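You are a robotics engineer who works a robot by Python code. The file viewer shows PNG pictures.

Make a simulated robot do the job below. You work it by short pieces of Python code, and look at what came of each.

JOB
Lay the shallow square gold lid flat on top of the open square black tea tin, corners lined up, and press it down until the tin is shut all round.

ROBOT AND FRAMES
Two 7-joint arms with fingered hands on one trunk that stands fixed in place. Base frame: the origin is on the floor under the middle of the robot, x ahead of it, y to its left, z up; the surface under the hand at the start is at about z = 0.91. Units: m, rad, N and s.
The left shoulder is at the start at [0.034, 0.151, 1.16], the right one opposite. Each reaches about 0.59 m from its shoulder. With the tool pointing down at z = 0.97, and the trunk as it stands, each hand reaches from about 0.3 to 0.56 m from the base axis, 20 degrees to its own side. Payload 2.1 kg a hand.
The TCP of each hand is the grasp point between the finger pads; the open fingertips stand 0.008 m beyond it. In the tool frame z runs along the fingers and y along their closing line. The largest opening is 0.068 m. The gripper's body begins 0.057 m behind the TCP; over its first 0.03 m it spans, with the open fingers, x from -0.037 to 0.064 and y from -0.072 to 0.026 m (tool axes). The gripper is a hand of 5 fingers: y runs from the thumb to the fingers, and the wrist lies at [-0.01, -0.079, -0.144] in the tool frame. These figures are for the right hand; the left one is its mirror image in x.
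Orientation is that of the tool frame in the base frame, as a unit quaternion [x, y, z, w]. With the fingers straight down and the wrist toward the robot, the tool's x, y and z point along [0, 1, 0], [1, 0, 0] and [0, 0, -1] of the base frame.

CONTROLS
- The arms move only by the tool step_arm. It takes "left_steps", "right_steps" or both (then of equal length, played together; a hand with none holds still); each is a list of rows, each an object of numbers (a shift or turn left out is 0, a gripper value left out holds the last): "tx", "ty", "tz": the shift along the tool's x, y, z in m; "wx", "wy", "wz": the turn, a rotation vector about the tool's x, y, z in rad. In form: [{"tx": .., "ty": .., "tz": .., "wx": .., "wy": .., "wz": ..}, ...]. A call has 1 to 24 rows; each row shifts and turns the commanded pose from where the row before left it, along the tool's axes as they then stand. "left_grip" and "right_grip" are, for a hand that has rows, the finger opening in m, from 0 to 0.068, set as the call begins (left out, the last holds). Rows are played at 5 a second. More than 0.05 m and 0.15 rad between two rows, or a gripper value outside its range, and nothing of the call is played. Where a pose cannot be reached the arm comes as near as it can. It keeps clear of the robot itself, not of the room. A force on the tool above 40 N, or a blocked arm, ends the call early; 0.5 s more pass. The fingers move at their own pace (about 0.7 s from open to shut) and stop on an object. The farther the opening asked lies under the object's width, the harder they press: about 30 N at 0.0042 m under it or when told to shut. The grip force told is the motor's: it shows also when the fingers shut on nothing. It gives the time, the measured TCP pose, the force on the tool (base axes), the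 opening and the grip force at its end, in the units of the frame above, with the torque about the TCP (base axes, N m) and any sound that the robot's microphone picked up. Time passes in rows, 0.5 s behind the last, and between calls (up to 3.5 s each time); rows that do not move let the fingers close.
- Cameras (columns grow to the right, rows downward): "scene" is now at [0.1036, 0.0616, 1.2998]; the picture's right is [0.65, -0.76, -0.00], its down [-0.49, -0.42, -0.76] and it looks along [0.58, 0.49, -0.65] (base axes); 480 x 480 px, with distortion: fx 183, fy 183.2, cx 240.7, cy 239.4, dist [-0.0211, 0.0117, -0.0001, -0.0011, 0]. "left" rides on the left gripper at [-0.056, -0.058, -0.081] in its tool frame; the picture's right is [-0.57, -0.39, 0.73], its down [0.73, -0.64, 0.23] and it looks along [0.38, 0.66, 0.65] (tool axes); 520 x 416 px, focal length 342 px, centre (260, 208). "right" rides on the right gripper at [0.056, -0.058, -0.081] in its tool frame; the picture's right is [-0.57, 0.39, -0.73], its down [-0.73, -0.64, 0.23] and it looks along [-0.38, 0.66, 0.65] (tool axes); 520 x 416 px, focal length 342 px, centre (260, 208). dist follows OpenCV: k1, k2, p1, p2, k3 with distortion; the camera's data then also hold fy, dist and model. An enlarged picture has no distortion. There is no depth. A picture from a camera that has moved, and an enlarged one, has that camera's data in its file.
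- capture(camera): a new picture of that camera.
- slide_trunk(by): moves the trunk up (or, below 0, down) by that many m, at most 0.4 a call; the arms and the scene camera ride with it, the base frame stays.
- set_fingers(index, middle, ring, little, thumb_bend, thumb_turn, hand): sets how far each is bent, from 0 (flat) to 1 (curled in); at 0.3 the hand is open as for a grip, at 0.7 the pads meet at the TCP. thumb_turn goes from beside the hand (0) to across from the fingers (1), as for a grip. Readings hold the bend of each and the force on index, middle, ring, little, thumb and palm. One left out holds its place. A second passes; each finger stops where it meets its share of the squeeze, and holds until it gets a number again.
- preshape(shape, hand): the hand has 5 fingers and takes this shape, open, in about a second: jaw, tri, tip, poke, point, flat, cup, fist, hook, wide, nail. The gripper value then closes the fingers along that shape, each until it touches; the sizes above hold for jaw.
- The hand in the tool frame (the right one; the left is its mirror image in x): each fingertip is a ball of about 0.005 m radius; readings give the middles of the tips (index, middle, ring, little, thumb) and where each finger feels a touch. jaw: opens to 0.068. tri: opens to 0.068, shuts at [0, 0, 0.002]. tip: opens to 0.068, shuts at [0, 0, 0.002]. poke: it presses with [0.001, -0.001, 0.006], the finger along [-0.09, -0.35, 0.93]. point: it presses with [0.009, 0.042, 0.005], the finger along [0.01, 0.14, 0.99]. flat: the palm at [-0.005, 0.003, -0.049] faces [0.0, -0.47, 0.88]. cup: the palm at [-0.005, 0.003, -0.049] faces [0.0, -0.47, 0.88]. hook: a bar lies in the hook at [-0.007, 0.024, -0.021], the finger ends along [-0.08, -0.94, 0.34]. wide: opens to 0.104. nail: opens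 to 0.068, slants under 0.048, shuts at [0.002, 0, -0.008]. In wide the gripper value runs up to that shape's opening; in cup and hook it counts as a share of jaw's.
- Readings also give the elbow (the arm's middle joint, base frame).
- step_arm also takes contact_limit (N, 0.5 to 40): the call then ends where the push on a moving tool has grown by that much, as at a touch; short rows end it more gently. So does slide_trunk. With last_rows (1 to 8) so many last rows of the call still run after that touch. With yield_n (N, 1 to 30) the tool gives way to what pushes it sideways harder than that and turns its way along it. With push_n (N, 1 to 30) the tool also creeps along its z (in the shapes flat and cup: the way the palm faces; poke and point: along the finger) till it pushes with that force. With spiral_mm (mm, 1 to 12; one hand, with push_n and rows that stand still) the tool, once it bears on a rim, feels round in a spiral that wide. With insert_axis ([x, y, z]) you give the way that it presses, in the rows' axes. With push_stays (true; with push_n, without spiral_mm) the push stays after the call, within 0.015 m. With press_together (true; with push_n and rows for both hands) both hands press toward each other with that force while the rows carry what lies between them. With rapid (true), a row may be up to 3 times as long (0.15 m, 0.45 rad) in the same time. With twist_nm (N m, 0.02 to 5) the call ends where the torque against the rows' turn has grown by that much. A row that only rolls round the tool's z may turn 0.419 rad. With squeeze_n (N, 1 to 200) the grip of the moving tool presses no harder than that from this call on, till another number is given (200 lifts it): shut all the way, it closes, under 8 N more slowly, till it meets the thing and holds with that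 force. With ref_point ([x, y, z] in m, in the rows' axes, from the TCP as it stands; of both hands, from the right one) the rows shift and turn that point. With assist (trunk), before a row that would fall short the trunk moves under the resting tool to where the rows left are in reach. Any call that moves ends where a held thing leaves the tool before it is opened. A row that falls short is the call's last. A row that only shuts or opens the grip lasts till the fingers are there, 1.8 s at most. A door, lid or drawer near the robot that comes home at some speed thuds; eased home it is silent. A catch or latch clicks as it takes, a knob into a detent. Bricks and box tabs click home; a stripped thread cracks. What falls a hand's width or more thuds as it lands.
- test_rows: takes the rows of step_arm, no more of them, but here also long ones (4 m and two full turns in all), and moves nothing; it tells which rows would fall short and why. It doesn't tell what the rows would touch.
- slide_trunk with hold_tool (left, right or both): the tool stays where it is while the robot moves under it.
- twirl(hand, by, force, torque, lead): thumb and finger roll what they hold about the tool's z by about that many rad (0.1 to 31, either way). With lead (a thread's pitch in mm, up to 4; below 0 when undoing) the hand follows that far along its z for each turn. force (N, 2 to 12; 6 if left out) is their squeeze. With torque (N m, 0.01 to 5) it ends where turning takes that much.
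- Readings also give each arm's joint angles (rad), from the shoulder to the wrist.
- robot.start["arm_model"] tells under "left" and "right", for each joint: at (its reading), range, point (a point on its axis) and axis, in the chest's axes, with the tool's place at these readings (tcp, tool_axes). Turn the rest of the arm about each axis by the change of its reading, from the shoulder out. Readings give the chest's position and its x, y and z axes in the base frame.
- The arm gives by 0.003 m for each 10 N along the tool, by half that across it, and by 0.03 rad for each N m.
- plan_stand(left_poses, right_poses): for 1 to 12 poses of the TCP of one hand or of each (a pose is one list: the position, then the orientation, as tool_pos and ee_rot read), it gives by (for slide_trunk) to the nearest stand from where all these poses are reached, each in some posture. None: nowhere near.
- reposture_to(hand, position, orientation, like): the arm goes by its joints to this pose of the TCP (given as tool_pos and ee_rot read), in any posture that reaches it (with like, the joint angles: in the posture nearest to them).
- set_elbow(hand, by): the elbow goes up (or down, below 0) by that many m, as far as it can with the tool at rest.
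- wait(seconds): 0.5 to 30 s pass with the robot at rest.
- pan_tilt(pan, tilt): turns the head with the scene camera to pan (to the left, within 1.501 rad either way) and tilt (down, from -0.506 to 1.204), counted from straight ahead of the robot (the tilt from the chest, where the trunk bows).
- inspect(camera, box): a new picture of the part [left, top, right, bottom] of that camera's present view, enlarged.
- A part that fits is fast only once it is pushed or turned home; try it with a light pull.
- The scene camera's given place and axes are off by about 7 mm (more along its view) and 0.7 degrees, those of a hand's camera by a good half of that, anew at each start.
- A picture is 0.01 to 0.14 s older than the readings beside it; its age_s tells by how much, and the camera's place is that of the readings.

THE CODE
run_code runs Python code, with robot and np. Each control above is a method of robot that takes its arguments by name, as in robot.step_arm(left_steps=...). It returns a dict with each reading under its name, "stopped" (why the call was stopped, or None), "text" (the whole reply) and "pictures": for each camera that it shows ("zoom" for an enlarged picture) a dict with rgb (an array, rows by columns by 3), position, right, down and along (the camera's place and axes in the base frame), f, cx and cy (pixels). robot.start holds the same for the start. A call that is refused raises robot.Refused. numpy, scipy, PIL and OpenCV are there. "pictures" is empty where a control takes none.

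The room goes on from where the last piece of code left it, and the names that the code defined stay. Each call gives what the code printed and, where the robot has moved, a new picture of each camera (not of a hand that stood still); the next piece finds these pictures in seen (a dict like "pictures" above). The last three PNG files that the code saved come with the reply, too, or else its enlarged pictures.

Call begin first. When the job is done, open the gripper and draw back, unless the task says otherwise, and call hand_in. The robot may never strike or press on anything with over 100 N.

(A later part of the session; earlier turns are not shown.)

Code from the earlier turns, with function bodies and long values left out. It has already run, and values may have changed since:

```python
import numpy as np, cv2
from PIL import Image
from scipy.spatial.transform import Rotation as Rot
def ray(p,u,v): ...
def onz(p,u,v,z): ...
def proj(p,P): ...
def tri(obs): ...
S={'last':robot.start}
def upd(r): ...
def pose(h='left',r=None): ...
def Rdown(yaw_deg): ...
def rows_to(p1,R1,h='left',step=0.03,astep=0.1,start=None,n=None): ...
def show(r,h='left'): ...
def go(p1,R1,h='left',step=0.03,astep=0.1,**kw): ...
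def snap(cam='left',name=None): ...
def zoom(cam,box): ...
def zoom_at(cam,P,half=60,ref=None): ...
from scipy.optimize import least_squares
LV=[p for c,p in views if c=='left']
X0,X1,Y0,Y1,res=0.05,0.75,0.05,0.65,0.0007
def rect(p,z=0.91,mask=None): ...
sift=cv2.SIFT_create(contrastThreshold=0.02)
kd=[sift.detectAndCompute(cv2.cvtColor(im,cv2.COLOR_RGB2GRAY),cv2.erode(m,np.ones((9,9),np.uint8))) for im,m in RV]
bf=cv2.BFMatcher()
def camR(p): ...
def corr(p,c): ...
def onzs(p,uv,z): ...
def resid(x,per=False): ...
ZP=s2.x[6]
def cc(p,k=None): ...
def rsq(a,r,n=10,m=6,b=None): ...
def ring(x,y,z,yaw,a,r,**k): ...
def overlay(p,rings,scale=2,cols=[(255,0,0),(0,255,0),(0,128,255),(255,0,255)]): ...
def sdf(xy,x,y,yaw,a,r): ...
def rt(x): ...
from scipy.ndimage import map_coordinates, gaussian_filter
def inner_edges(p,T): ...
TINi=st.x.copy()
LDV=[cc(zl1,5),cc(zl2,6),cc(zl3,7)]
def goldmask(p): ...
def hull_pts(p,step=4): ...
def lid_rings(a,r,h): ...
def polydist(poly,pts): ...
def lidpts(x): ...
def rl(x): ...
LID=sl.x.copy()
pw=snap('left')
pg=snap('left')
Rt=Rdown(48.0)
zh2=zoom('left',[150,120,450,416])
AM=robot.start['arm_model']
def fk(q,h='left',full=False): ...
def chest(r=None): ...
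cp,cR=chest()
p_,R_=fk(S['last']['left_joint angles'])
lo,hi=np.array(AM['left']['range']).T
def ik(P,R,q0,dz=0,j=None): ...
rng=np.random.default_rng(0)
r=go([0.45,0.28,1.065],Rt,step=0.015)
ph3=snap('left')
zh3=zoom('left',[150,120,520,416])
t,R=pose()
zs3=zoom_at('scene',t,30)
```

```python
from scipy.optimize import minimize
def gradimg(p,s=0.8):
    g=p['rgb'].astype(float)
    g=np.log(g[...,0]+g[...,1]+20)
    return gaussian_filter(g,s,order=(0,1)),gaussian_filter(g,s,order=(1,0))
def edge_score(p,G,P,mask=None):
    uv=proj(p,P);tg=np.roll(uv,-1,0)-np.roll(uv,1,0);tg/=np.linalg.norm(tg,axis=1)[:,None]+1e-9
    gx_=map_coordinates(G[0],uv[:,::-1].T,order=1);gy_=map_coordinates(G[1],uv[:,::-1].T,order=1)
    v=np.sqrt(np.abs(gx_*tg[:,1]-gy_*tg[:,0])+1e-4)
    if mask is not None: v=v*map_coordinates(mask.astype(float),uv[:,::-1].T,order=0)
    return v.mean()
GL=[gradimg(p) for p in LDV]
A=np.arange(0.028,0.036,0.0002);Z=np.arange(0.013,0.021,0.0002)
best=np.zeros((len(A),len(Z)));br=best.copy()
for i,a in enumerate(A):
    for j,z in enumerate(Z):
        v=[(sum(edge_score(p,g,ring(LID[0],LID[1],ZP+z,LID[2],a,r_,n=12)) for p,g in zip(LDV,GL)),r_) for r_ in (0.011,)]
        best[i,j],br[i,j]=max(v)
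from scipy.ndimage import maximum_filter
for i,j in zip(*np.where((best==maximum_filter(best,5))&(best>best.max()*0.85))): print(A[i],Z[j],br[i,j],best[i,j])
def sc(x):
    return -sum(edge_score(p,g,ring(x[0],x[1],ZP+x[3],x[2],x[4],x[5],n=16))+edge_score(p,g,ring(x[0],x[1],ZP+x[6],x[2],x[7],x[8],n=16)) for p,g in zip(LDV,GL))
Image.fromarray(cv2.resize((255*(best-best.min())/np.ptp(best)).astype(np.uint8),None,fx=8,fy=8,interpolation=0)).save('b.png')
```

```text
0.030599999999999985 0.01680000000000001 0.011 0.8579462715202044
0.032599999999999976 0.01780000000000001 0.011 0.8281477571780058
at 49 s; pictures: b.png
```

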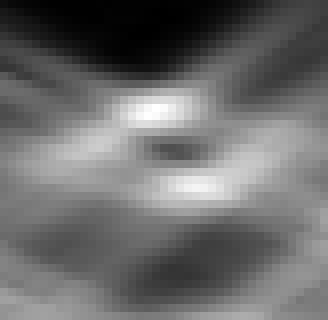

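```python
x0=np.array([LID[0],LID[1],LID[2],0.0168,0.0306,0.011,0.0178,0.0326,0.012])
scl=np.array([1,1,20,1,1,2,1,1,2])*1e-3
o=minimize(lambda d:sc(x0+d*scl),np.zeros(9),method='Powell',bounds=[(-0.7,0.7)]*5+[(-2,2)]+[(-0.7,0.7)]*2+[(-2,2)]);RG=x0+o.x*scl;print(RG,np.degrees(RG[2]),o.fun)
LR=[ring(0,0,RG[3],0,RG[4],RG[5],n=16),ring(0,0,RG[6],0,RG[7],RG[8],n=16)]
LS=np.vstack(lid_rings(LID[3],LID[4],LID[5]))
LB=ring(0,0,0.0006,0,LID[3]+0.0005,LID[4]+0.0005)
handpoly=np.array([[0,170],[125,145],[240,160],[238,178],[190,240],[215,268],[240,305],[262,325],[330,350],[345,372],[370,385],[370,416],[280,416],[262,398],[232,388],[200,390],[215,416],[0,416]],float)
def handmask(p):
    uv=(handpoly-[260,208])/342.3*p['f']+[p['cx'],p['cy']]
    m=np.ones(p['rgb'].shape[:2],np.uint8);cv2.fillPoly(m,[uv.round().astype(np.int32)],0);m[:3]=0;m[-3:]=0;m[:,:3]=0;m[:,-3:]=0
    return m
def T_(x,P): return Rot.from_rotvec(x[3:6]).apply(P)+x[:3]
def fit_lid(p,x0,verbose=True,level=False):
    q=cc(p);mk=handmask(q);G=gradimg(q)
    hp=hull_pts(q,3);hp=hp[cv2.erode(mk,np.ones((7,7),np.uint8))[hp[:,1].astype(int),hp[:,0].astype(int)]>0]
    x=np.array(x0,float)
    def rs(x): return polydist(proj(q,T_(x,LS)),hp)
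    x=least_squares(lambda x:np.r_[rs(x),(x[3:5]-x0[3:5])*200],x,loss='soft_l1',x_scale=[1,1,1,20,20,20]).x
    scl=np.array([1,1,1,20,20,20])*1e-3
    def cost(d):
        y=x+d*scl
        return np.mean(np.sqrt(1+rs(y)**2))*0.1-sum(edge_score(q,G,T_(y,R_),mk) for R_ in LR)
    bs=None
    for k in range(6):
        d0=rng.normal(0,0.3,6)*(k>0)
        o=minimize(cost,d0,method='Nelder-Mead',options=dict(initial_simplex=np.vstack([d0,d0+np.eye(6)*0.4]),xatol=0.01,fatol=1e-4))
        if bs is None or o.fun<bs.fun: bs=o
    y=x+bs.x*scl
    if verbose: print('sil',x[:3],np.degrees(x[3:]),'\nall',y[:3],np.degrees(y[3:]),'rms',np.sqrt(np.mean(rs(y)**2)),bs.fun)
    return y,q
def guess(p,d=[0.003,0,0.0125]):
    t,R=p['pose'];M=R.as_matrix()
    return np.r_[t+R.apply(d),0,0,np.arctan2(M[1,1],M[0,1])]
def report(y,p):
    t,R=p['pose'];Rl=Rot.from_rotvec(y[3:]);M=Rl.as_matrix()
    print(' lid in tool',R.inv().apply(y[:3]-t),'up in tool',R.inv().apply(M[:,2]),'x in tool',R.inv().apply(M[:,0]),'| world up',M[:,2],'yaw',np.degrees(np.arctan2(M[1,0],M[0,0])))
ims=[]
for p in (pw,pg,zh2,zh3):
    x0=guess(p) if p is not pw else np.r_[LID[:2],ZP,0,0,LID[2]]
    y,q=fit_lid(p,x0);report(y,p)
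    ims.append(overlay(q,[T_(y,LB),T_(y,LR[0]),T_(y,LR[1]),ring(TINi[0],TINi[1],TINi[2],TINi[3],TINi[4],TINi[5])]))
Image.fromarray(np.vstack([np.hstack(ims[:2]),np.hstack(ims[2:])])).save('fit.png')
Image.fromarray(ims[3]).save('o.png')
```

```text
[0.2328 0.4463 0.7785 0.0166 0.0308 0.0115 0.0179 0.0328 0.0133] 44.602560222866565 -1.764523146636733
sil [0.2332 0.447  0.9078] [ 0.1865 -0.0468 44.8305] 
all [0.2331 0.4466 0.9088] [-0.1236  1.2672 44.7533] rms 0.7479623067854543 -0.4934497739695241
 lid in tool [0.001  0.0016 0.0831] up in tool [-0.0093  0.0134 -0.9999] x in tool [0.0008 0.9999 0.0134] | world up [0.0191 0.0102 0.9998] yaw 44.75879229637717
sil [0.2321 0.4442 0.9072] [-0.0453 -0.1368 46.1193] 
all [0.2321 0.444  0.9073] [-0.4594  0.6391 45.9865] rms 0.9740058484811964 -0.30224172240601865
 lid in tool [ 0.0026 -0.0018  0.0132] up in tool [-0.002   0.0108 -0.9999] x in tool [0.0222 0.9997 0.0108] | world up [0.0069 0.0114 0.9999] yaw 45.986103610489906
sil [0.359  0.3147 1.049 ] [ 2.0622 -1.5275 48.5619] 
all [0.3588 0.3145 1.0503] [ 3.6958  0.0779 48.4333] rms 1.1505232470048214 -0.2902005376509618
 lid in tool [ 0.0044 -0.0003  0.0162] up in tool [-0.0597 -0.0231 -0.9979] x in tool [ 0.0106  0.9997 -0.0238] | world up [ 0.0269 -0.0565  0.998 ] yaw 48.409132473357765
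sil [0.4514 0.2804 1.047 ] [ 1.451  -1.2908 49.4698] 
all [0.4513 0.2803 1.0475] [ 1.6191 -0.5396 49.3749] rms 1.3225530038882942 -0.2887698598178463
 lid in tool [ 0.0008 -0.0003  0.0149] up in tool [-0.017  -0.0188 -0.9997] x in tool [ 0.0211  0.9996 -0.0192] | world up [ 0.0031 -0.0287  0.9996] yaw 49.36652867471771
at 49 s; pictures: o.png
```

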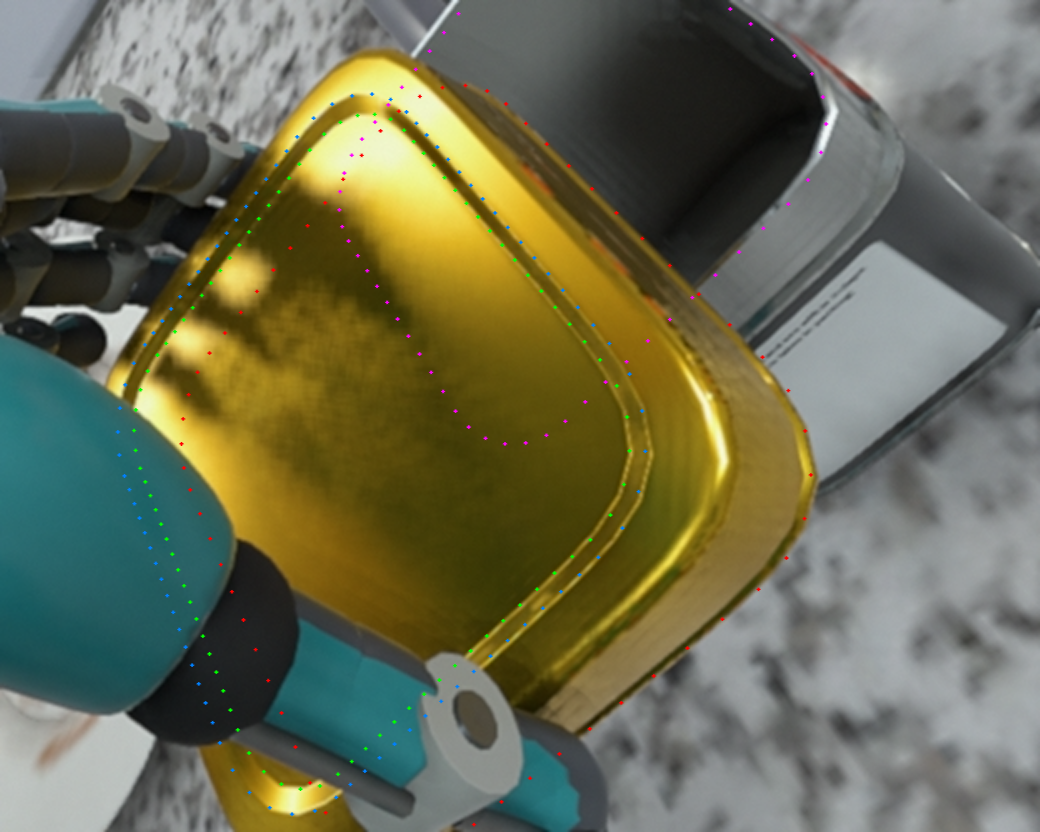

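```python
REF=[]
for k,p in enumerate(LV):
    pts=np.array([kp.pt for kp in kd[k][0]])
    P=np.c_[X0+pts[:,0]*res,Y0+pts[:,1]*res,np.full(len(pts),0.91)]
    REF.append((onzs(cc(p,k),proj(p,P),ZP),kd[k][1]))
def match_ref(p,mask=None):
    im,m=rect(p,ZP,mask)
    kp,de=sift.detectAndCompute(cv2.cvtColor(im,cv2.COLOR_RGB2GRAY),cv2.erode(m,np.ones((9,9),np.uint8)))
    pts=np.array([k.pt for k in kp]);P=np.c_[X0+pts[:,0]*res,Y0+pts[:,1]*res,np.full(len(pts),ZP)]
    A=[];B=[]
    for W,D in REF:
        for m_,n_ in bf.knnMatch(de,D,k=2):
            if m_.distance<0.75*n_.distance and np.linalg.norm(P[m_.queryIdx]-W[m_.trainIdx])<0.025:
                A.append(P[m_.queryIdx]);B.append(W[m_.trainIdx])
    A=np.array(A);B=np.array(B)
    if len(A)<8: return np.zeros((0,2)),np.zeros((0,3))
    H,inl=cv2.findHomography(A[:,:2]*1000,B[:,:2]*1000,cv2.RANSAC,0.8);inl=inl.ravel()>0
    return proj(p,A[inl]),B[inl]
def register(pl,masks=None,sig=(0.001,0.003)):
    ms=[match_ref(p,None if masks is None else masks[i]) for i,p in enumerate(pl)]
    def f(c):
        out=[c[:3]/sig[0],c[3:]/sig[1]]
        for p,(uv,W) in zip(pl,ms):
            if len(W):
                d=np.linalg.norm(W-p['position'],axis=1)[:,None]
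                out.append(((proj(corr(p,c),W)-uv)*d/p['f']/0.0003).ravel())
        return np.concatenate(out)
    s=least_squares(f,np.zeros(6),loss='soft_l1',x_scale=0.001)
    print('reg n',[len(m[1]) for m in ms],'c mm/mrad',(s.x*1000).round(1),'med',np.median(abs(s.fun[6:])))
    return s.x
cL=register([cc(ph3)],[handmask(ph3)])
sw=zoom('scene',[190,170,350,330])
cS=register([sw],sig=(0.007,0.012))
qL=corr(cc(zh3),cL);qS=corr(zs3,cS)
TR=ring(TINi[0],TINi[1],TINi[2],TINi[3],TINi[4],TINi[5])
TB=ring(TINi[0],TINi[1],ZP+0.001,TINi[3],0.038,0.016)
Image.fromarray(np.hstack([overlay(qL,[TR,TB]),overlay(qS,[TR,TB])[:832]])).save('o.png')
```

```text
reg n [444] c mm/mrad [ 0.4  0.8  0.  -1.   0.7  1.8] med 0.34406877556172977
reg n [2082] c mm/mrad [ 1.6  1.3 14.7 -0.8  3.6  6.7] med 0.2479288825891554
at 49 s; pictures: o.png
```

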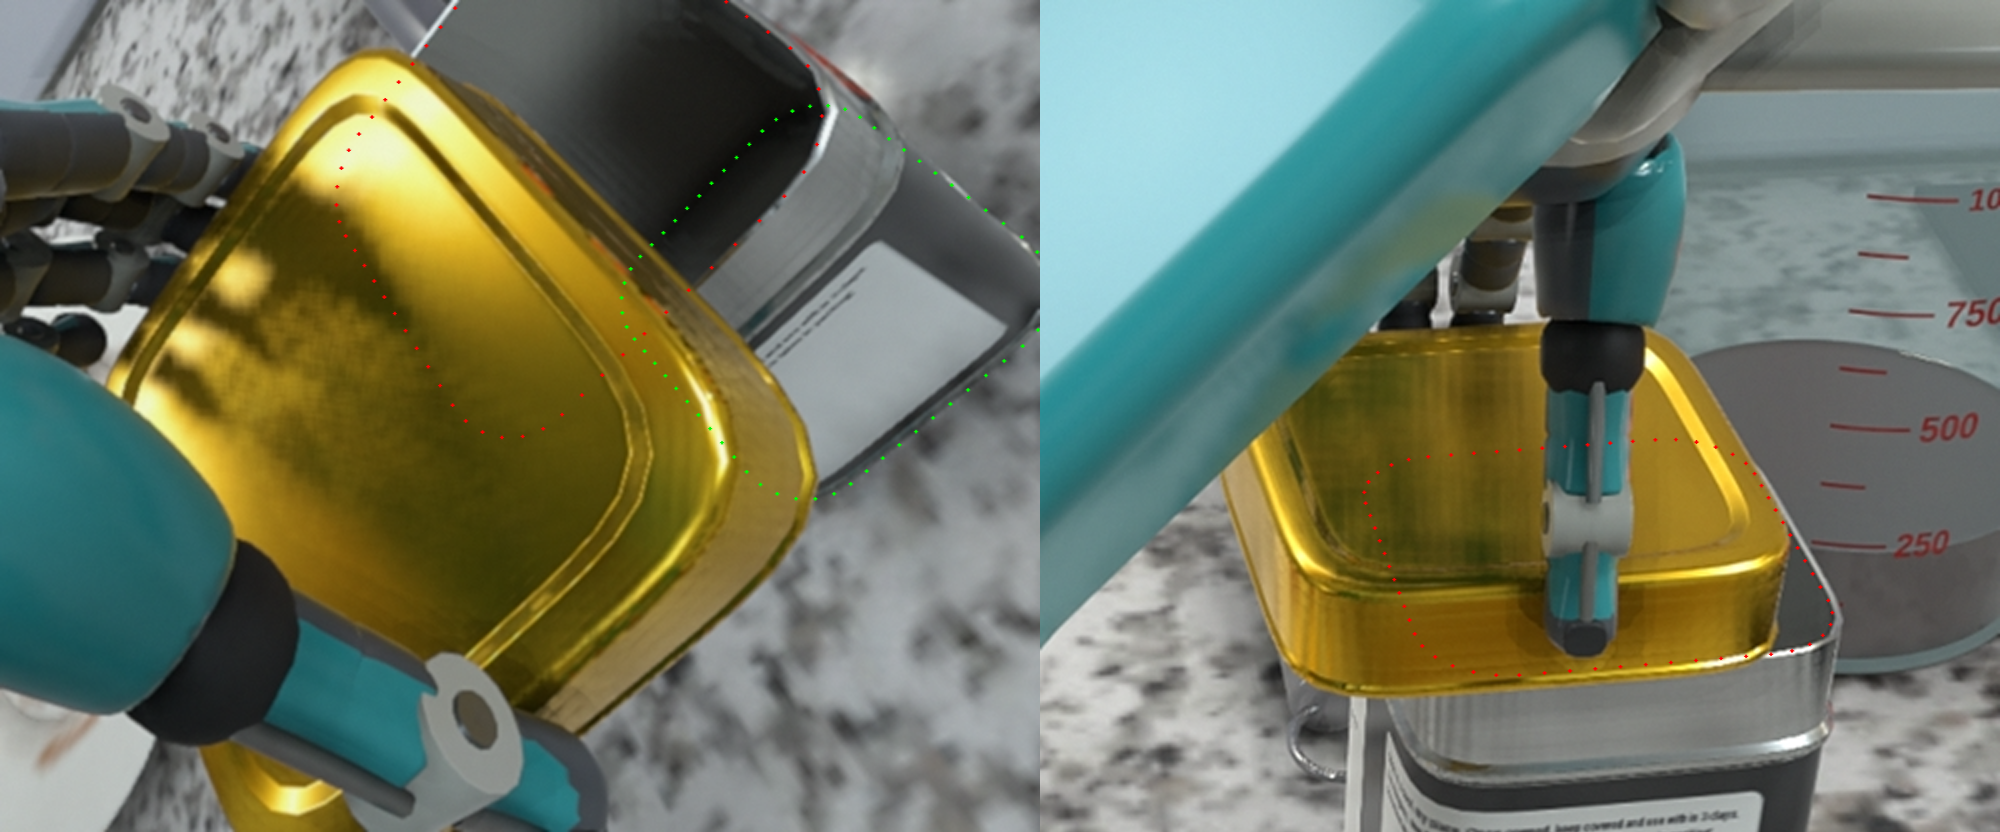

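```python
def fit_multi(qs,masks,x0,ringw):
    x=np.array(x0,float);hps=[];Gs=[]
    for q,mk in zip(qs,masks):
        hp=hull_pts(q,3);hp=hp[cv2.erode(mk,np.ones((7,7),np.uint8))[hp[:,1].astype(int),hp[:,0].astype(int)]>0]
        hps.append(hp);Gs.append(gradimg(q))
    def rs(x): return np.concatenate([polydist(proj(q,T_(x,LS)),hp)*np.linalg.norm(x[:3]-q['position'])/q['f']/0.0003 for q,hp in zip(qs,hps)])
    x=least_squares(lambda x:np.r_[rs(x),(x[3:5]-x0[3:5])*50],x,loss='cauchy',x_scale=[1,1,1,20,20,20]).x
    scl=np.array([1,1,1,20,20,20])*1e-3
    def cost(d):
        y=x+d*scl
        return np.mean(np.log(1+rs(y)**2))*0.15-sum(w*edge_score(q,G,T_(y,R_),mk) for R_ in LR for q,G,mk,w in zip(qs,Gs,masks,ringw))
    bs=None
    for k in range(5):
        d0=rng.normal(0,0.3,6)*(k>0)
        o=minimize(cost,d0,method='Nelder-Mead',options=dict(initial_simplex=np.vstack([d0,d0+np.eye(6)*0.4]),xatol=0.01,fatol=1e-4))
        if bs is None or o.fun<bs.fun: bs=o
    y=x+bs.x*scl
    for nm,v in (('sil',x),('all',y)):
        Rti=Rot.from_rotvec([0,0,TYAW]);Rl=Rot.from_rotvec(v[3:])
        print(nm,'offset in tin axes (fwd,left,up) mm',(Rti.inv().apply(v[:3]-TC)*1000).round(1),'rot deg',np.degrees((Rti.inv()*Rl).as_rotvec()).round(2),'med',np.median(abs(rs(v))).round(2))
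    return y
TC=np.array([0.4972,0.2885,1.0195]);TYAW=np.radians(48.0)
def measure(d=[0.001,0,0.015]):
    global qL,qS,cL,cS
    pl=snap('left');zl=zoom('left',[150,120,520,416])
    t,R=pose()
    sw=zoom('scene',[190,170,350,330]);zs=zoom_at('scene',(t+TC)/2-[0,0,0.01],27)
    cL=register([cc(pl)],[handmask(pl)]);cS=register([sw],sig=(0.007,0.012))
    qL=corr(cc(zl),cL);qS=corr(zs,cS)
    hsv=cv2.cvtColor(qS['rgb'],cv2.COLOR_RGB2HSV)
    teal=((hsv[...,0]>75)&(hsv[...,0]<105)&(hsv[...,1]>90)).astype(np.uint8)
    ms=1-cv2.dilate(teal,np.ones((15,15),np.uint8))
    y=fit_multi([qL,qS],[handmask(qL),ms],guess(pl,d),[1,0.7]);report(y,pl)
    a=overlay(qL,[T_(y,LB),T_(y,LR[0]),TR,TB]);b=overlay(qS,[T_(y,LB),T_(y,LR[0]),TR,TB])
    a=np.vstack([a,np.zeros((b.shape[0]-a.shape[0],a.shape[1],3),np.uint8)])
    Image.fromarray(np.hstack([a,b])).save('o.png')
    return y
Rt=Rdown(47.0)
r=go([0.497,0.2885,1.062],Rt,step=0.008)
r=go([0.497,0.2885,1.047],Rt,step=0.004);print(r['left_joint angles'],r['left_elbow'],r['left_finger forces'],r['left_fingertips'])
y=measure()
```

```text
left pos [0.4972 0.29   1.063 ] yaw 47.08 z [-0.0023  0.0052 -1.    ] F [-0.6, -0.1, 0.3] T [0.03, -0.02, -0.01] w 0.0631 gf 0.1 stopped stopped in row 6 (left hand): the held thing left the tool; the commanded pose is now the measured one
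left pos [0.4951 0.2876 1.0467] yaw 47.08 z [-0.0023  0.0052 -1.    ] F [-0.2, 0.1, -0.2] T [-0.01, 0.01, 0.03] w 0.0635 gf 0.1 stopped None
[1.398, 0.463, -0.642, 0.824, 0.297, -1.536, 0.827] [0.237, 0.2372, 1.1331] [0.0, 0.0, 0.0, 0.0, 0.0, 0.1] [[-0.004, 0.0378, 0.002], [0.0075, 0.038, 0.0027], [0.0193, 0.039, 0.0005], [0.0291, 0.0382, -0.0127], [0.0, -0.039, 0.0003]]
reg n [378] c mm/mrad [ 0.1  0.5  0.5 -0.8  0.2 -0.6] med 0.31975385101609893
reg n [1484] c mm/mrad [ 1.5  1.3 14.7 -0.9  3.7  6.5] med 0.2561456632297785
sil offset in tin axes (fwd,left,up) mm [-13.3   5.1  -2.9] rot deg [-14.16 -18.19  -1.52] med 0.65
all offset in tin axes (fwd,left,up) mm [-13.6   5.2  -2.4] rot deg [-14.48 -17.05  -1.67] med 0.96
 lid in tool [ 0.0039 -0.0117  0.0296] up in tool [ 0.2508 -0.2884 -0.9241] x in tool [ 0.0257  0.9562 -0.2914] | world up [-0.378  -0.0452  0.9247] yaw 48.52746997735434
at 53 s; pictures: scene, left, o.png
```

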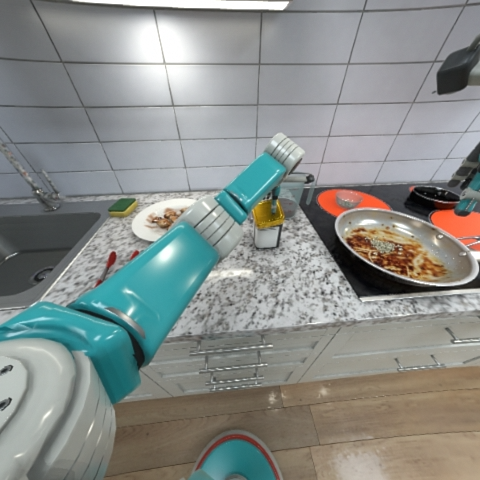

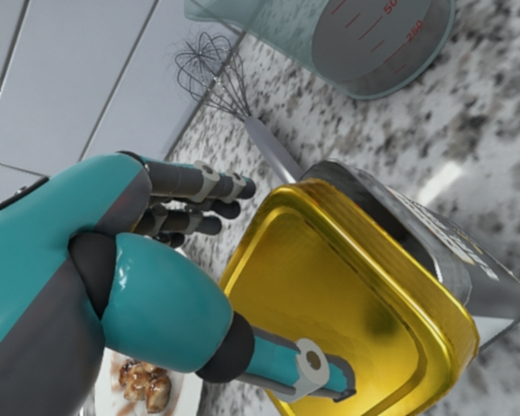

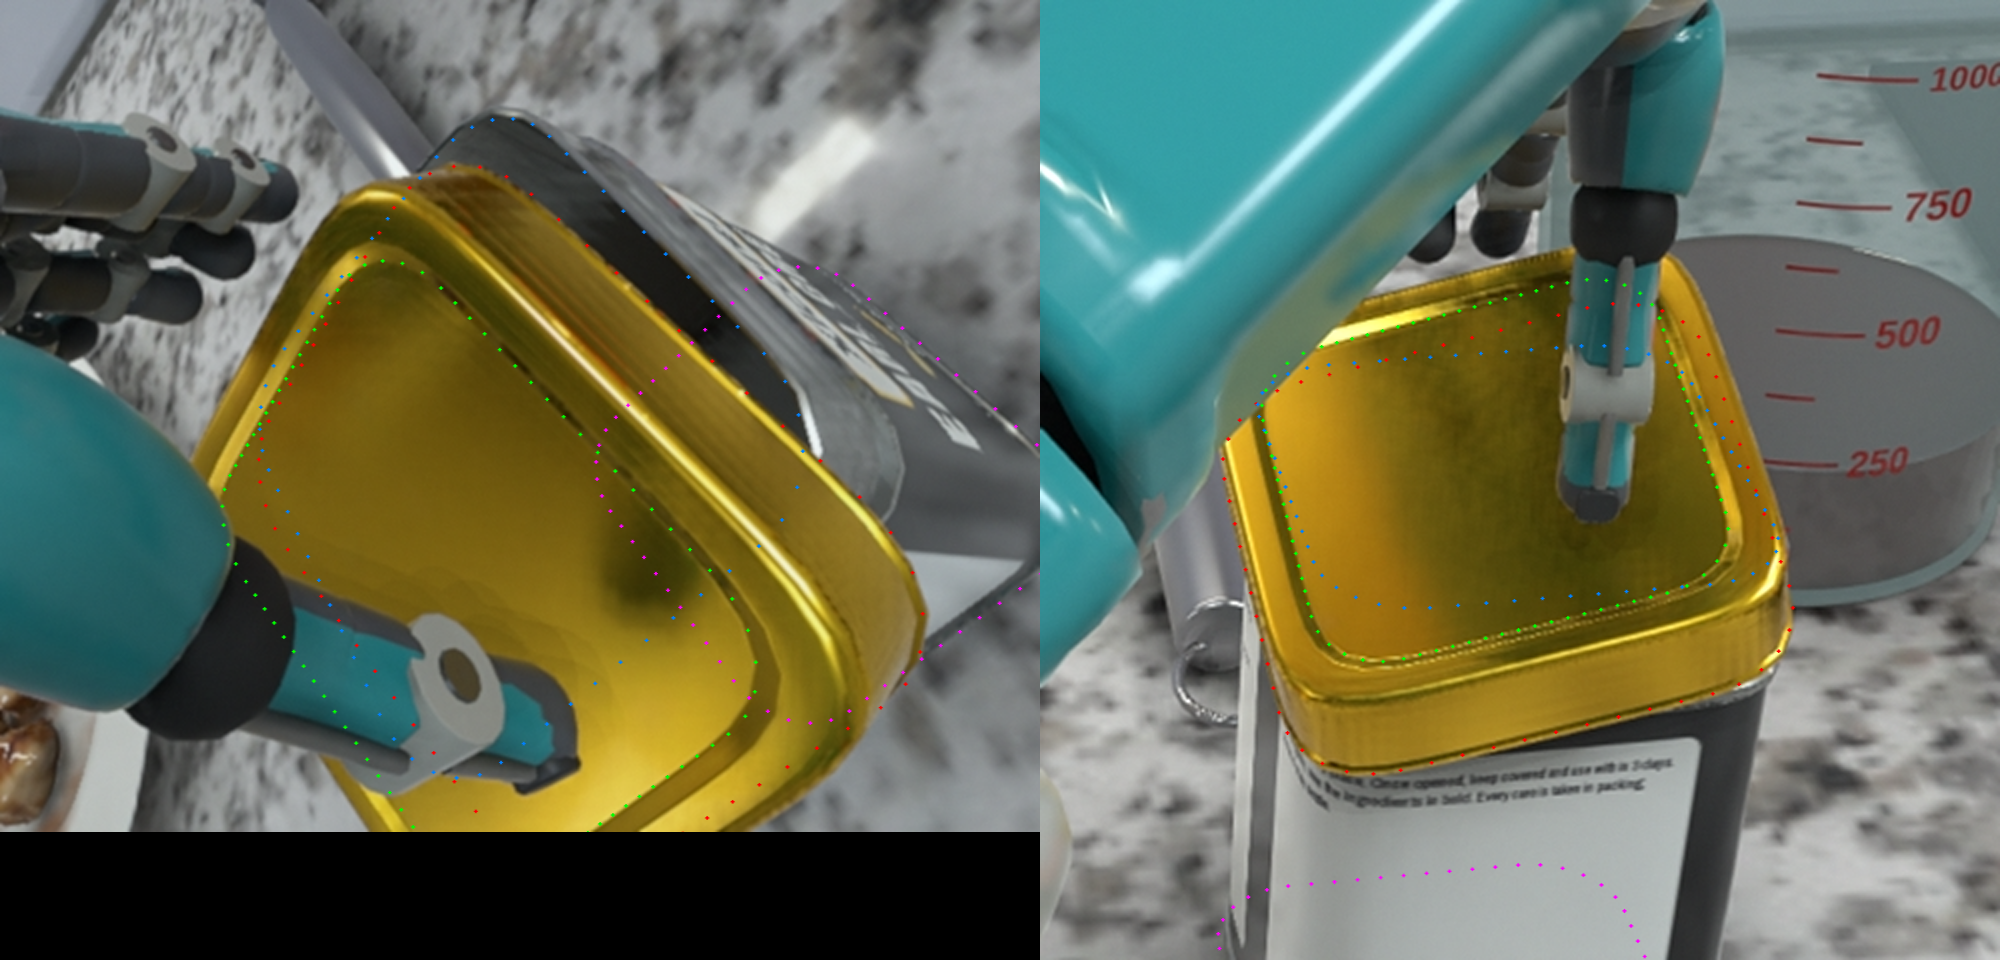

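```python
class Stop(Exception): pass
def gos(*a,**k):
    r=go(*a,**k)
    if r['stopped']: raise Stop(r['stopped'])
    return r
yl=y.copy()
Rl=Rot.from_rotvec(yl[3:]);Ml=Rl.as_matrix()
Rgr=Rot.from_matrix(np.c_[Ml[:,1],Ml[:,0],-Ml[:,2]])
Pgr=yl[:3]-Rgr.apply([-0.001,0.0005,0.0095])
Ppre=Pgr+Ml[:,2]*0.035
print(Pgr,Ppre)
t,R=pose()
r=gos(t+[0,0,0.025],R,step=0.008)
r=upd(robot.step_arm(left_steps=[{}]*3,left_grip=0.098));print(r['left_fingertips'])
print(robot.test_rows(left_steps=rows_to(Ppre,Rgr,astep=0.05))['text'])
r=gos(Ppre+Ml[:,2]*0.01,Rgr,astep=0.05,step=0.008)
r=gos(Ppre,Rgr,step=0.004);print(r['left_joint angles'],r['left_elbow'])
def measure(x0=None,d=[0.001,0,0.015]):
    global qL,qS,cL,cS
    pl=snap('left');zl=zoom('left',[150,120,520,416])
    t,R=pose()
    sw=zoom('scene',[190,170,350,330]);zs=zoom_at('scene',TC+[-0.004,0,0.0],25)
    cL=register([cc(pl)],[handmask(pl)]);cS=register([sw],sig=(0.007,0.012))
    qL=corr(cc(zl),cL);qS=corr(zs,cS)
    hsv=cv2.cvtColor(qS['rgb'],cv2.COLOR_RGB2HSV)
    teal=((hsv[...,0]>75)&(hsv[...,0]<105)&(hsv[...,1]>90)).astype(np.uint8)
    ms=1-cv2.dilate(teal,np.ones((15,15),np.uint8))
    if x0 is None:
        M=R.as_matrix();x0=np.r_[t+R.apply(d),Rot.from_matrix(np.c_[M[:,1],M[:,0],-M[:,2]]).as_rotvec()]
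    y=fit_multi([qL,qS],[handmask(qL),ms],x0,[1,0.7]);report(y,pl)
    a=overlay(qL,[T_(y,LB),T_(y,LR[0]),TR,TB]);b=overlay(qS,[T_(y,LB),T_(y,LR[0]),TR,TB])
    a=np.vstack([a,np.zeros((b.shape[0]-a.shape[0],a.shape[1],3),np.uint8)])
    Image.fromarray(np.hstack([a,b])).save('o.png')
    return y
y=measure(yl)
```

```text
[0.4796 0.2818 1.0255] [0.4664 0.2802 1.0579]
left pos [0.4974 0.2888 1.0714] yaw 47.08 z [ 0.0026  0.0011 -1.    ] F [0.3, -0.1, -0.4] T [-0.01, 0.0, 0.0] w 0.0635 gf 0.0 stopped None
[[-0.005, 0.0535, -0.0073], [0.007, 0.054, -0.007], [0.0174, 0.0536, -0.0089], [0.0302, 0.0485, -0.0221], [-0.0001, -0.0537, -0.0081]]
every row is in reach
left fingertips at the last pose, as now bent (base frame): [[0.5, 0.315, 1.081], [0.493, 0.324, 1.078], [0.485, 0.331, 1.077], [0.469, 0.335, 1.085], [0.429, 0.241, 1.049]]
left pos [0.4619 0.2801 1.0664] yaw 48.52 z [ 0.376   0.0417 -0.9257] F [0.1, -0.6, 0.0] T [0.0, 0.01, 0.01] w 0.0984 gf 0.2 stopped None
left pos [0.4673 0.2817 1.0572] yaw 48.68 z [ 0.3798  0.0468 -0.9239] F [0.2, 0.1, 0.1] T [0.03, -0.02, 0.02] w 0.0984 gf 0.1 stopped None
[0.974, 0.726, -0.503, 1.637, 0.216, -1.536, 1.157] [0.1849, 0.2871, 1.0712]
reg n [228] c mm/mrad [-1.5  1.3 -0.  -0.8  3.5 -0.1] med 0.3919047191407014
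reg n [1864] c mm/mrad [ 1.5  1.2 14.6 -0.9  3.6  6.5] med 0.25677876050633985
sil offset in tin axes (fwd,left,up) mm [-13.    5.3  -2.8] rot deg [-13.55 -18.83  -0.77] med 0.56
all offset in tin axes (fwd,left,up) mm [-13.6   5.5  -2.1] rot deg [-13.97 -17.29  -1.28] med 0.77
 lid in tool [-0.0013 -0.001   0.0431] up in tool [-0.0102 -0.002  -0.9999] x in tool [ 0.0028  1.     -0.0021] | world up [-0.3742 -0.0553  0.9257] yaw 48.87514621539106
at 60 s; pictures: scene, left, o.png
```

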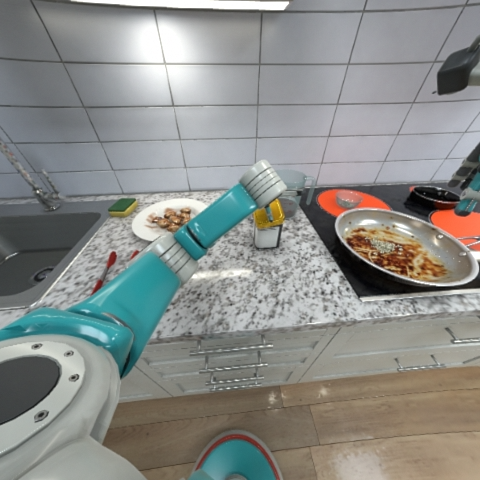

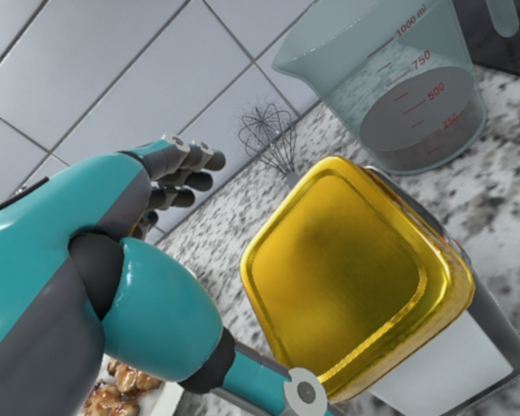

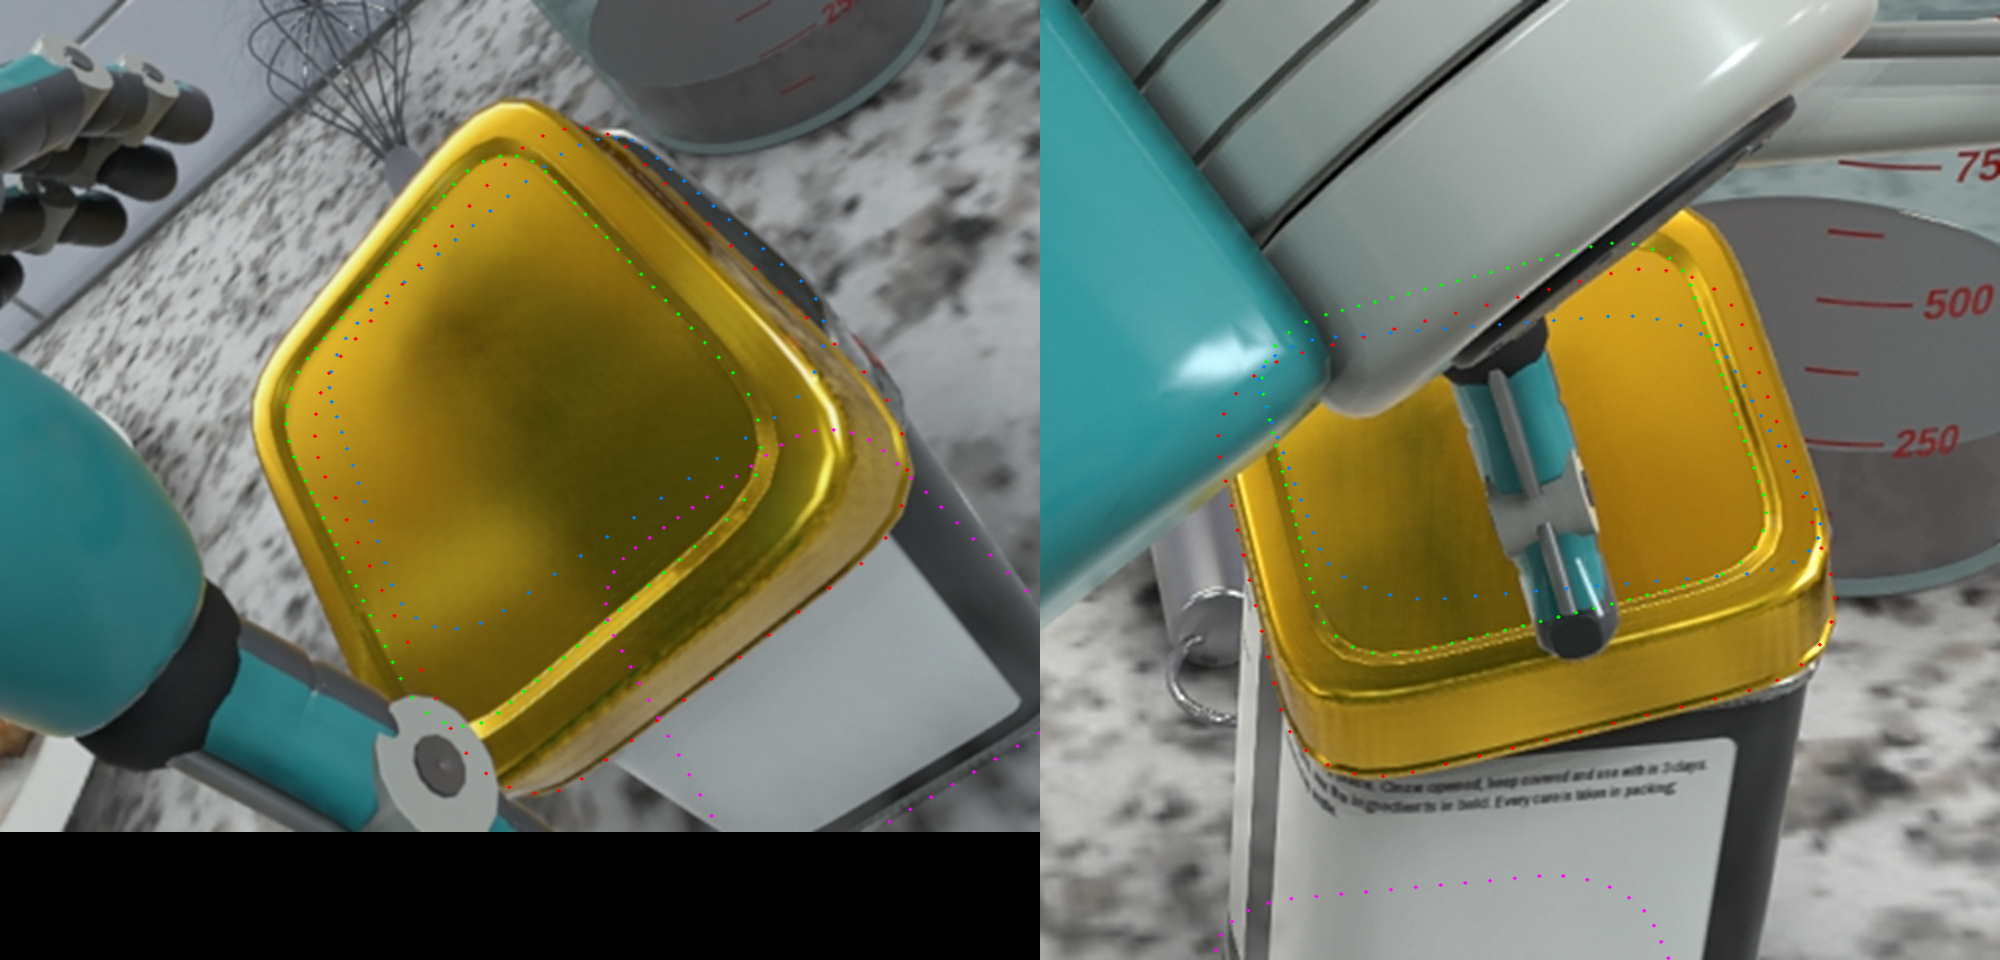

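```python
mp=np.mean([p['pose'][1].inv().apply(cc(p,k)['position']-p['pose'][0]) for k,p in enumerate(LV)],0)
mR=Rot.concatenate([p['pose'][1].inv()*camR(cc(p,k)) for k,p in enumerate(LV)]).mean()
def tool_from_cam(q):
    R=camR(q)*mR.inv();return q['position']-R.apply(mp),R
def lid_in_tool(y,q):
    t,R=tool_from_cam(q);Rl=Rot.from_rotvec(y[3:])
    d=R.inv().apply(y[:3]-t);print('by camera: lid in tool',d,'up',R.inv().apply(Rl.as_matrix()[:,2]),'fwd',R.inv().apply(Rl.as_matrix()[:,0]))
    return d
d=lid_in_tool(y,qL)
mv=d-np.array([-0.001,0.0005,0.0095]);print(mv)
n=8
r=upd(robot.step_arm(left_steps=[dict(tx=mv[0]/n,ty=mv[1]/n,tz=mv[2]/n)]*n,contact_limit=1.5));show(r);print(r['left_finger forces'],r['left_fingertips'])
y=measure(y);d=lid_in_tool(y,qL)
```

```text
by camera: lid in tool [-0.      0.0009  0.0445] up [-0.0125 -0.0027 -0.9999] fwd [ 0.0041  1.     -0.0027]
[0.001  0.0004 0.035 ]
left pos [0.4798 0.2828 1.0256] yaw 48.68 z [ 0.3798  0.0468 -0.9239] F [0.5, 0.2, -0.3] T [0.02, -0.02, 0.01] w 0.0984 gf 0.0 stopped None
[0.0, 0.0, 0.0, 0.0, 0.1, 0.0] [[-0.0042, 0.0536, -0.0079], [0.007, 0.054, -0.007], [0.0174, 0.0536, -0.0089], [0.0302, 0.0485, -0.0221], [-0.0001, -0.0537, -0.0081]]
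reg n [100] c mm/mrad [-1.  -0.2 -0.8 -0.4  2.1  1.1] med 0.3581663570790216
reg n [1643] c mm/mrad [ 1.5  1.3 14.6 -0.8  3.6  6.6] med 0.26061441153963544
sil offset in tin axes (fwd,left,up) mm [-13.    5.4  -2.5] rot deg [-13.11 -18.63  -1.27] med 0.72
all offset in tin axes (fwd,left,up) mm [-13.8   5.5  -2.1] rot deg [-13.97 -17.17  -1.61] med 0.96
 lid in tool [-0.0014 -0.0005  0.009 ] up in tool [-0.0094  0.0007 -1.    ] x in tool [-0.0026  1.      0.0007] | world up [-0.373  -0.0528  0.9263] yaw 48.51827574346041
by camera: lid in tool [-0.001  -0.0001  0.0094] up [-0.0123 -0.0001 -0.9999] fwd [-0.0014  1.     -0.0001]
at 62 s; pictures: scene, left, o.png
```

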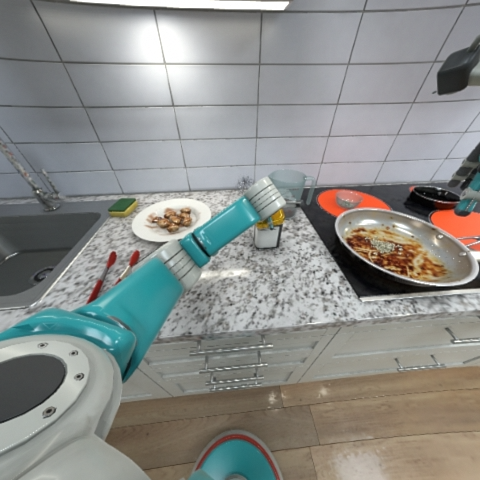

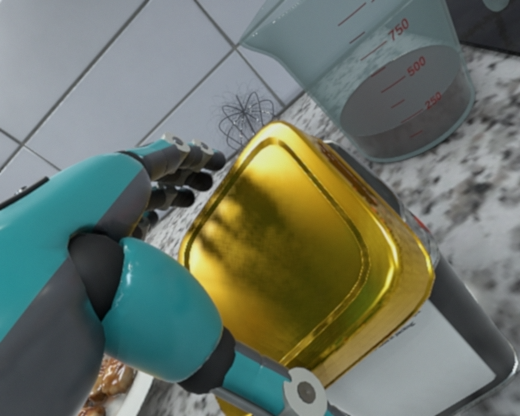

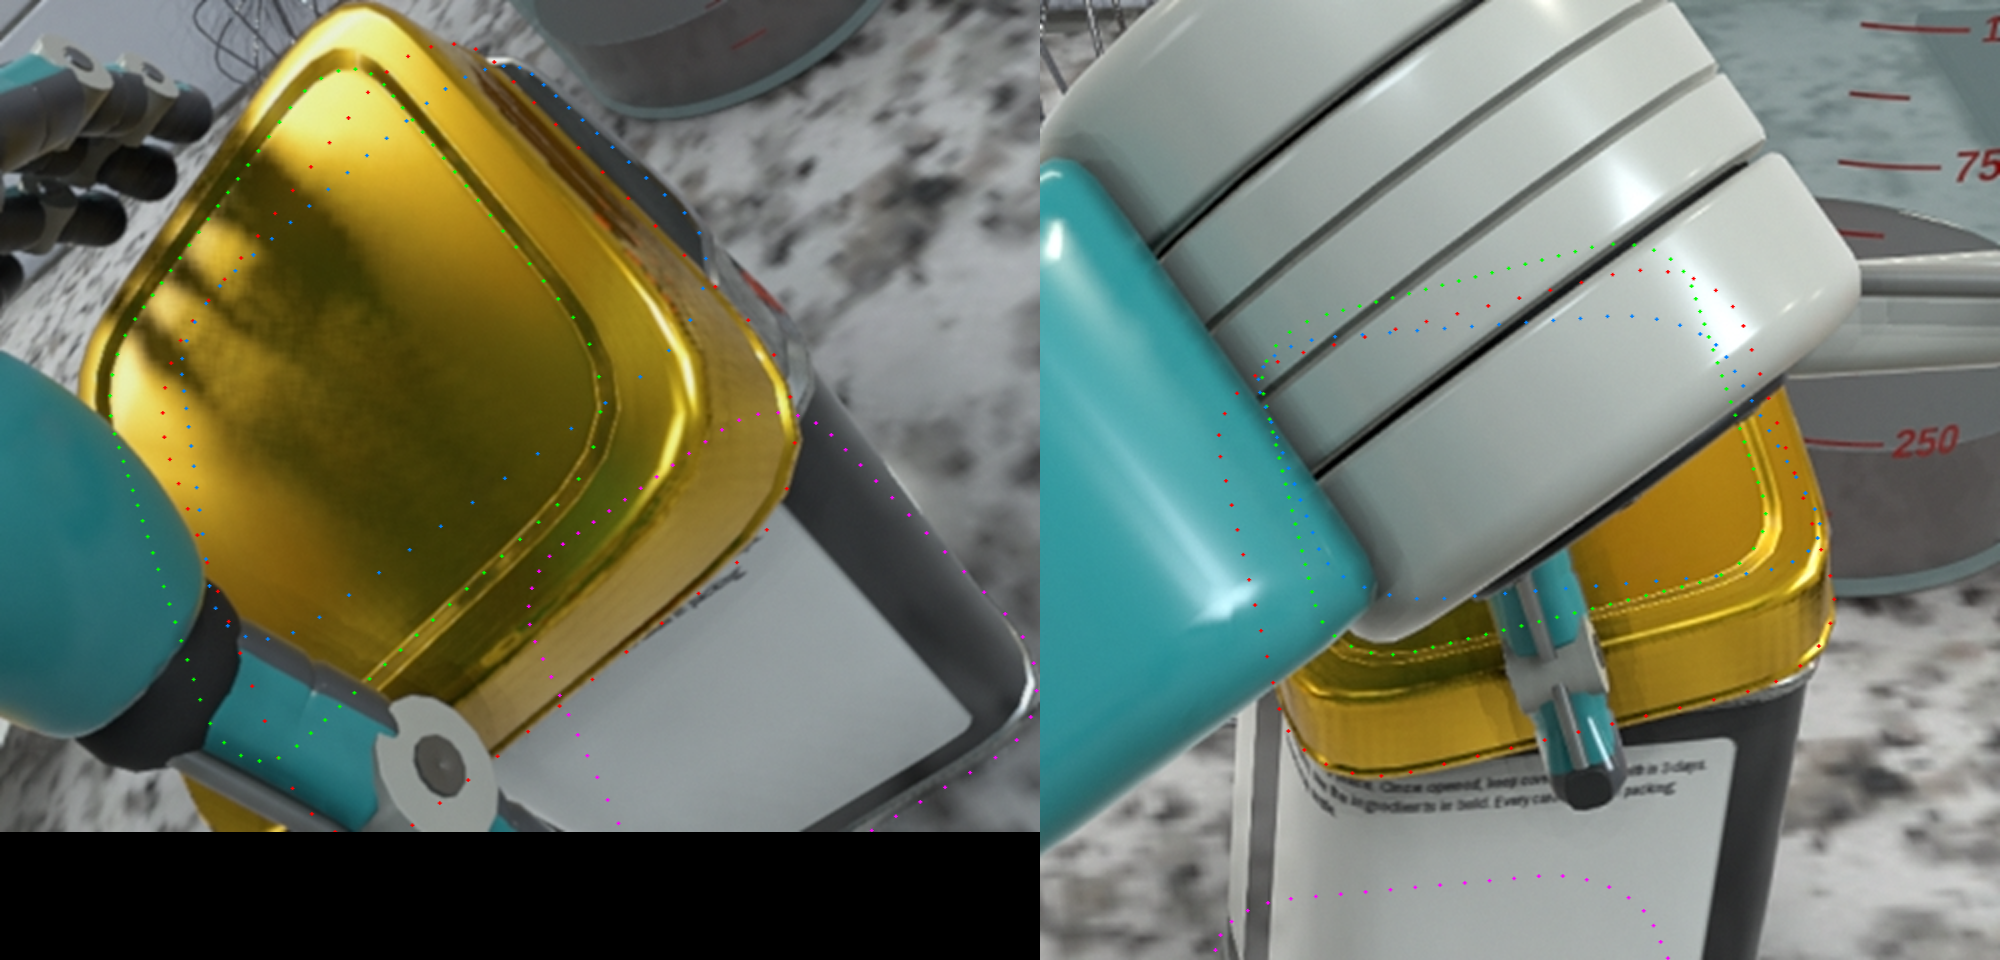

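```python
def fing(r):
    print(' ff',r['left_finger forces'],'tips',r['left_fingertips'],[l for l in r['text'].split('\n') if l.startswith('left') and ('touch' in l or 'mean' in l)])
r=upd(robot.step_arm(left_steps=[{}]*2,left_grip=0.086,squeeze_n=5));show(r);fing(r)
r=upd(robot.step_arm(left_steps=[{}]*5,left_grip=0.071,squeeze_n=5));show(r);fing(r)
y=measure(y);d=lid_in_tool(y,qL)
```

```text
left pos [0.4801 0.2827 1.0255] yaw 48.68 z [ 0.3798  0.0468 -0.9239] F [-1.2, -0.1, 0.4] T [-0.02, -0.01, 0.0] w 0.0848 gf 0.1 stopped None
 ff [0.1, 0.0, 0.0, 0.0, 0.1, 0.0] tips [[-0.004, 0.0472, -0.0029], [0.0075, 0.0471, -0.002], [0.0178, 0.0486, -0.0051], [0.0282, 0.0453, -0.0185], [0.0007, -0.0479, -0.0025]] ['left_mean force: [-0.09, -0.01, 0.02]']
left pos [0.4798 0.2826 1.0256] yaw 48.68 z [ 0.3798  0.0468 -0.9239] F [-1.0, -0.9, 2.4] T [0.01, -0.02, 0.05] w 0.0794 gf 5.2 stopped None
 ff [2.9, 1.5, 0.7, 0.4, 5.6, 0.0] tips [[-0.0042, 0.0454, -0.0011], [0.0076, 0.0439, -0.0009], [0.0184, 0.0439, -0.0028], [0.0283, 0.0383, -0.0131], [0.0004, -0.0437, -0.0022]] ['left_mean force: [-0.1, 0.28, 1.87]', 'left_touch: [[-0.0049, 0.0411, -0.0075], [0.0076, 0.0414, -0.001], [0.018, 0.0403, -0.0041], [0.0266, 0.0353, -0.011], [0.0005, -0.0399, -0.0088]]']
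reg n [99] c mm/mrad [-0.9 -0.3 -1.  -0.2  1.2  1.6] med 0.38521019018198943
reg n [1685] c mm/mrad [ 1.5  1.2 14.6 -0.9  3.7  6.6] med 0.2618405927713133
sil offset in tin axes (fwd,left,up) mm [-13.3   5.1  -2.8] rot deg [-13.9  -18.06  -0.46] med 0.72
all offset in tin axes (fwd,left,up) mm [-14.    5.3  -2.1] rot deg [-13.73 -16.89  -1.08] med 0.87
 lid in tool [-0.0014 -0.0005  0.0091] up in tool [-0.0148  0.0044 -0.9999] x in tool [0.0065 1.     0.0043] | world up [-0.367  -0.0538  0.9287] yaw 48.99247399951608
by camera: lid in tool [-0.0009 -0.0001  0.0096] up [-0.0169  0.0049 -0.9998] fwd [0.0083 1.     0.0048]
at 65 s; pictures: scene, left, o.png
```

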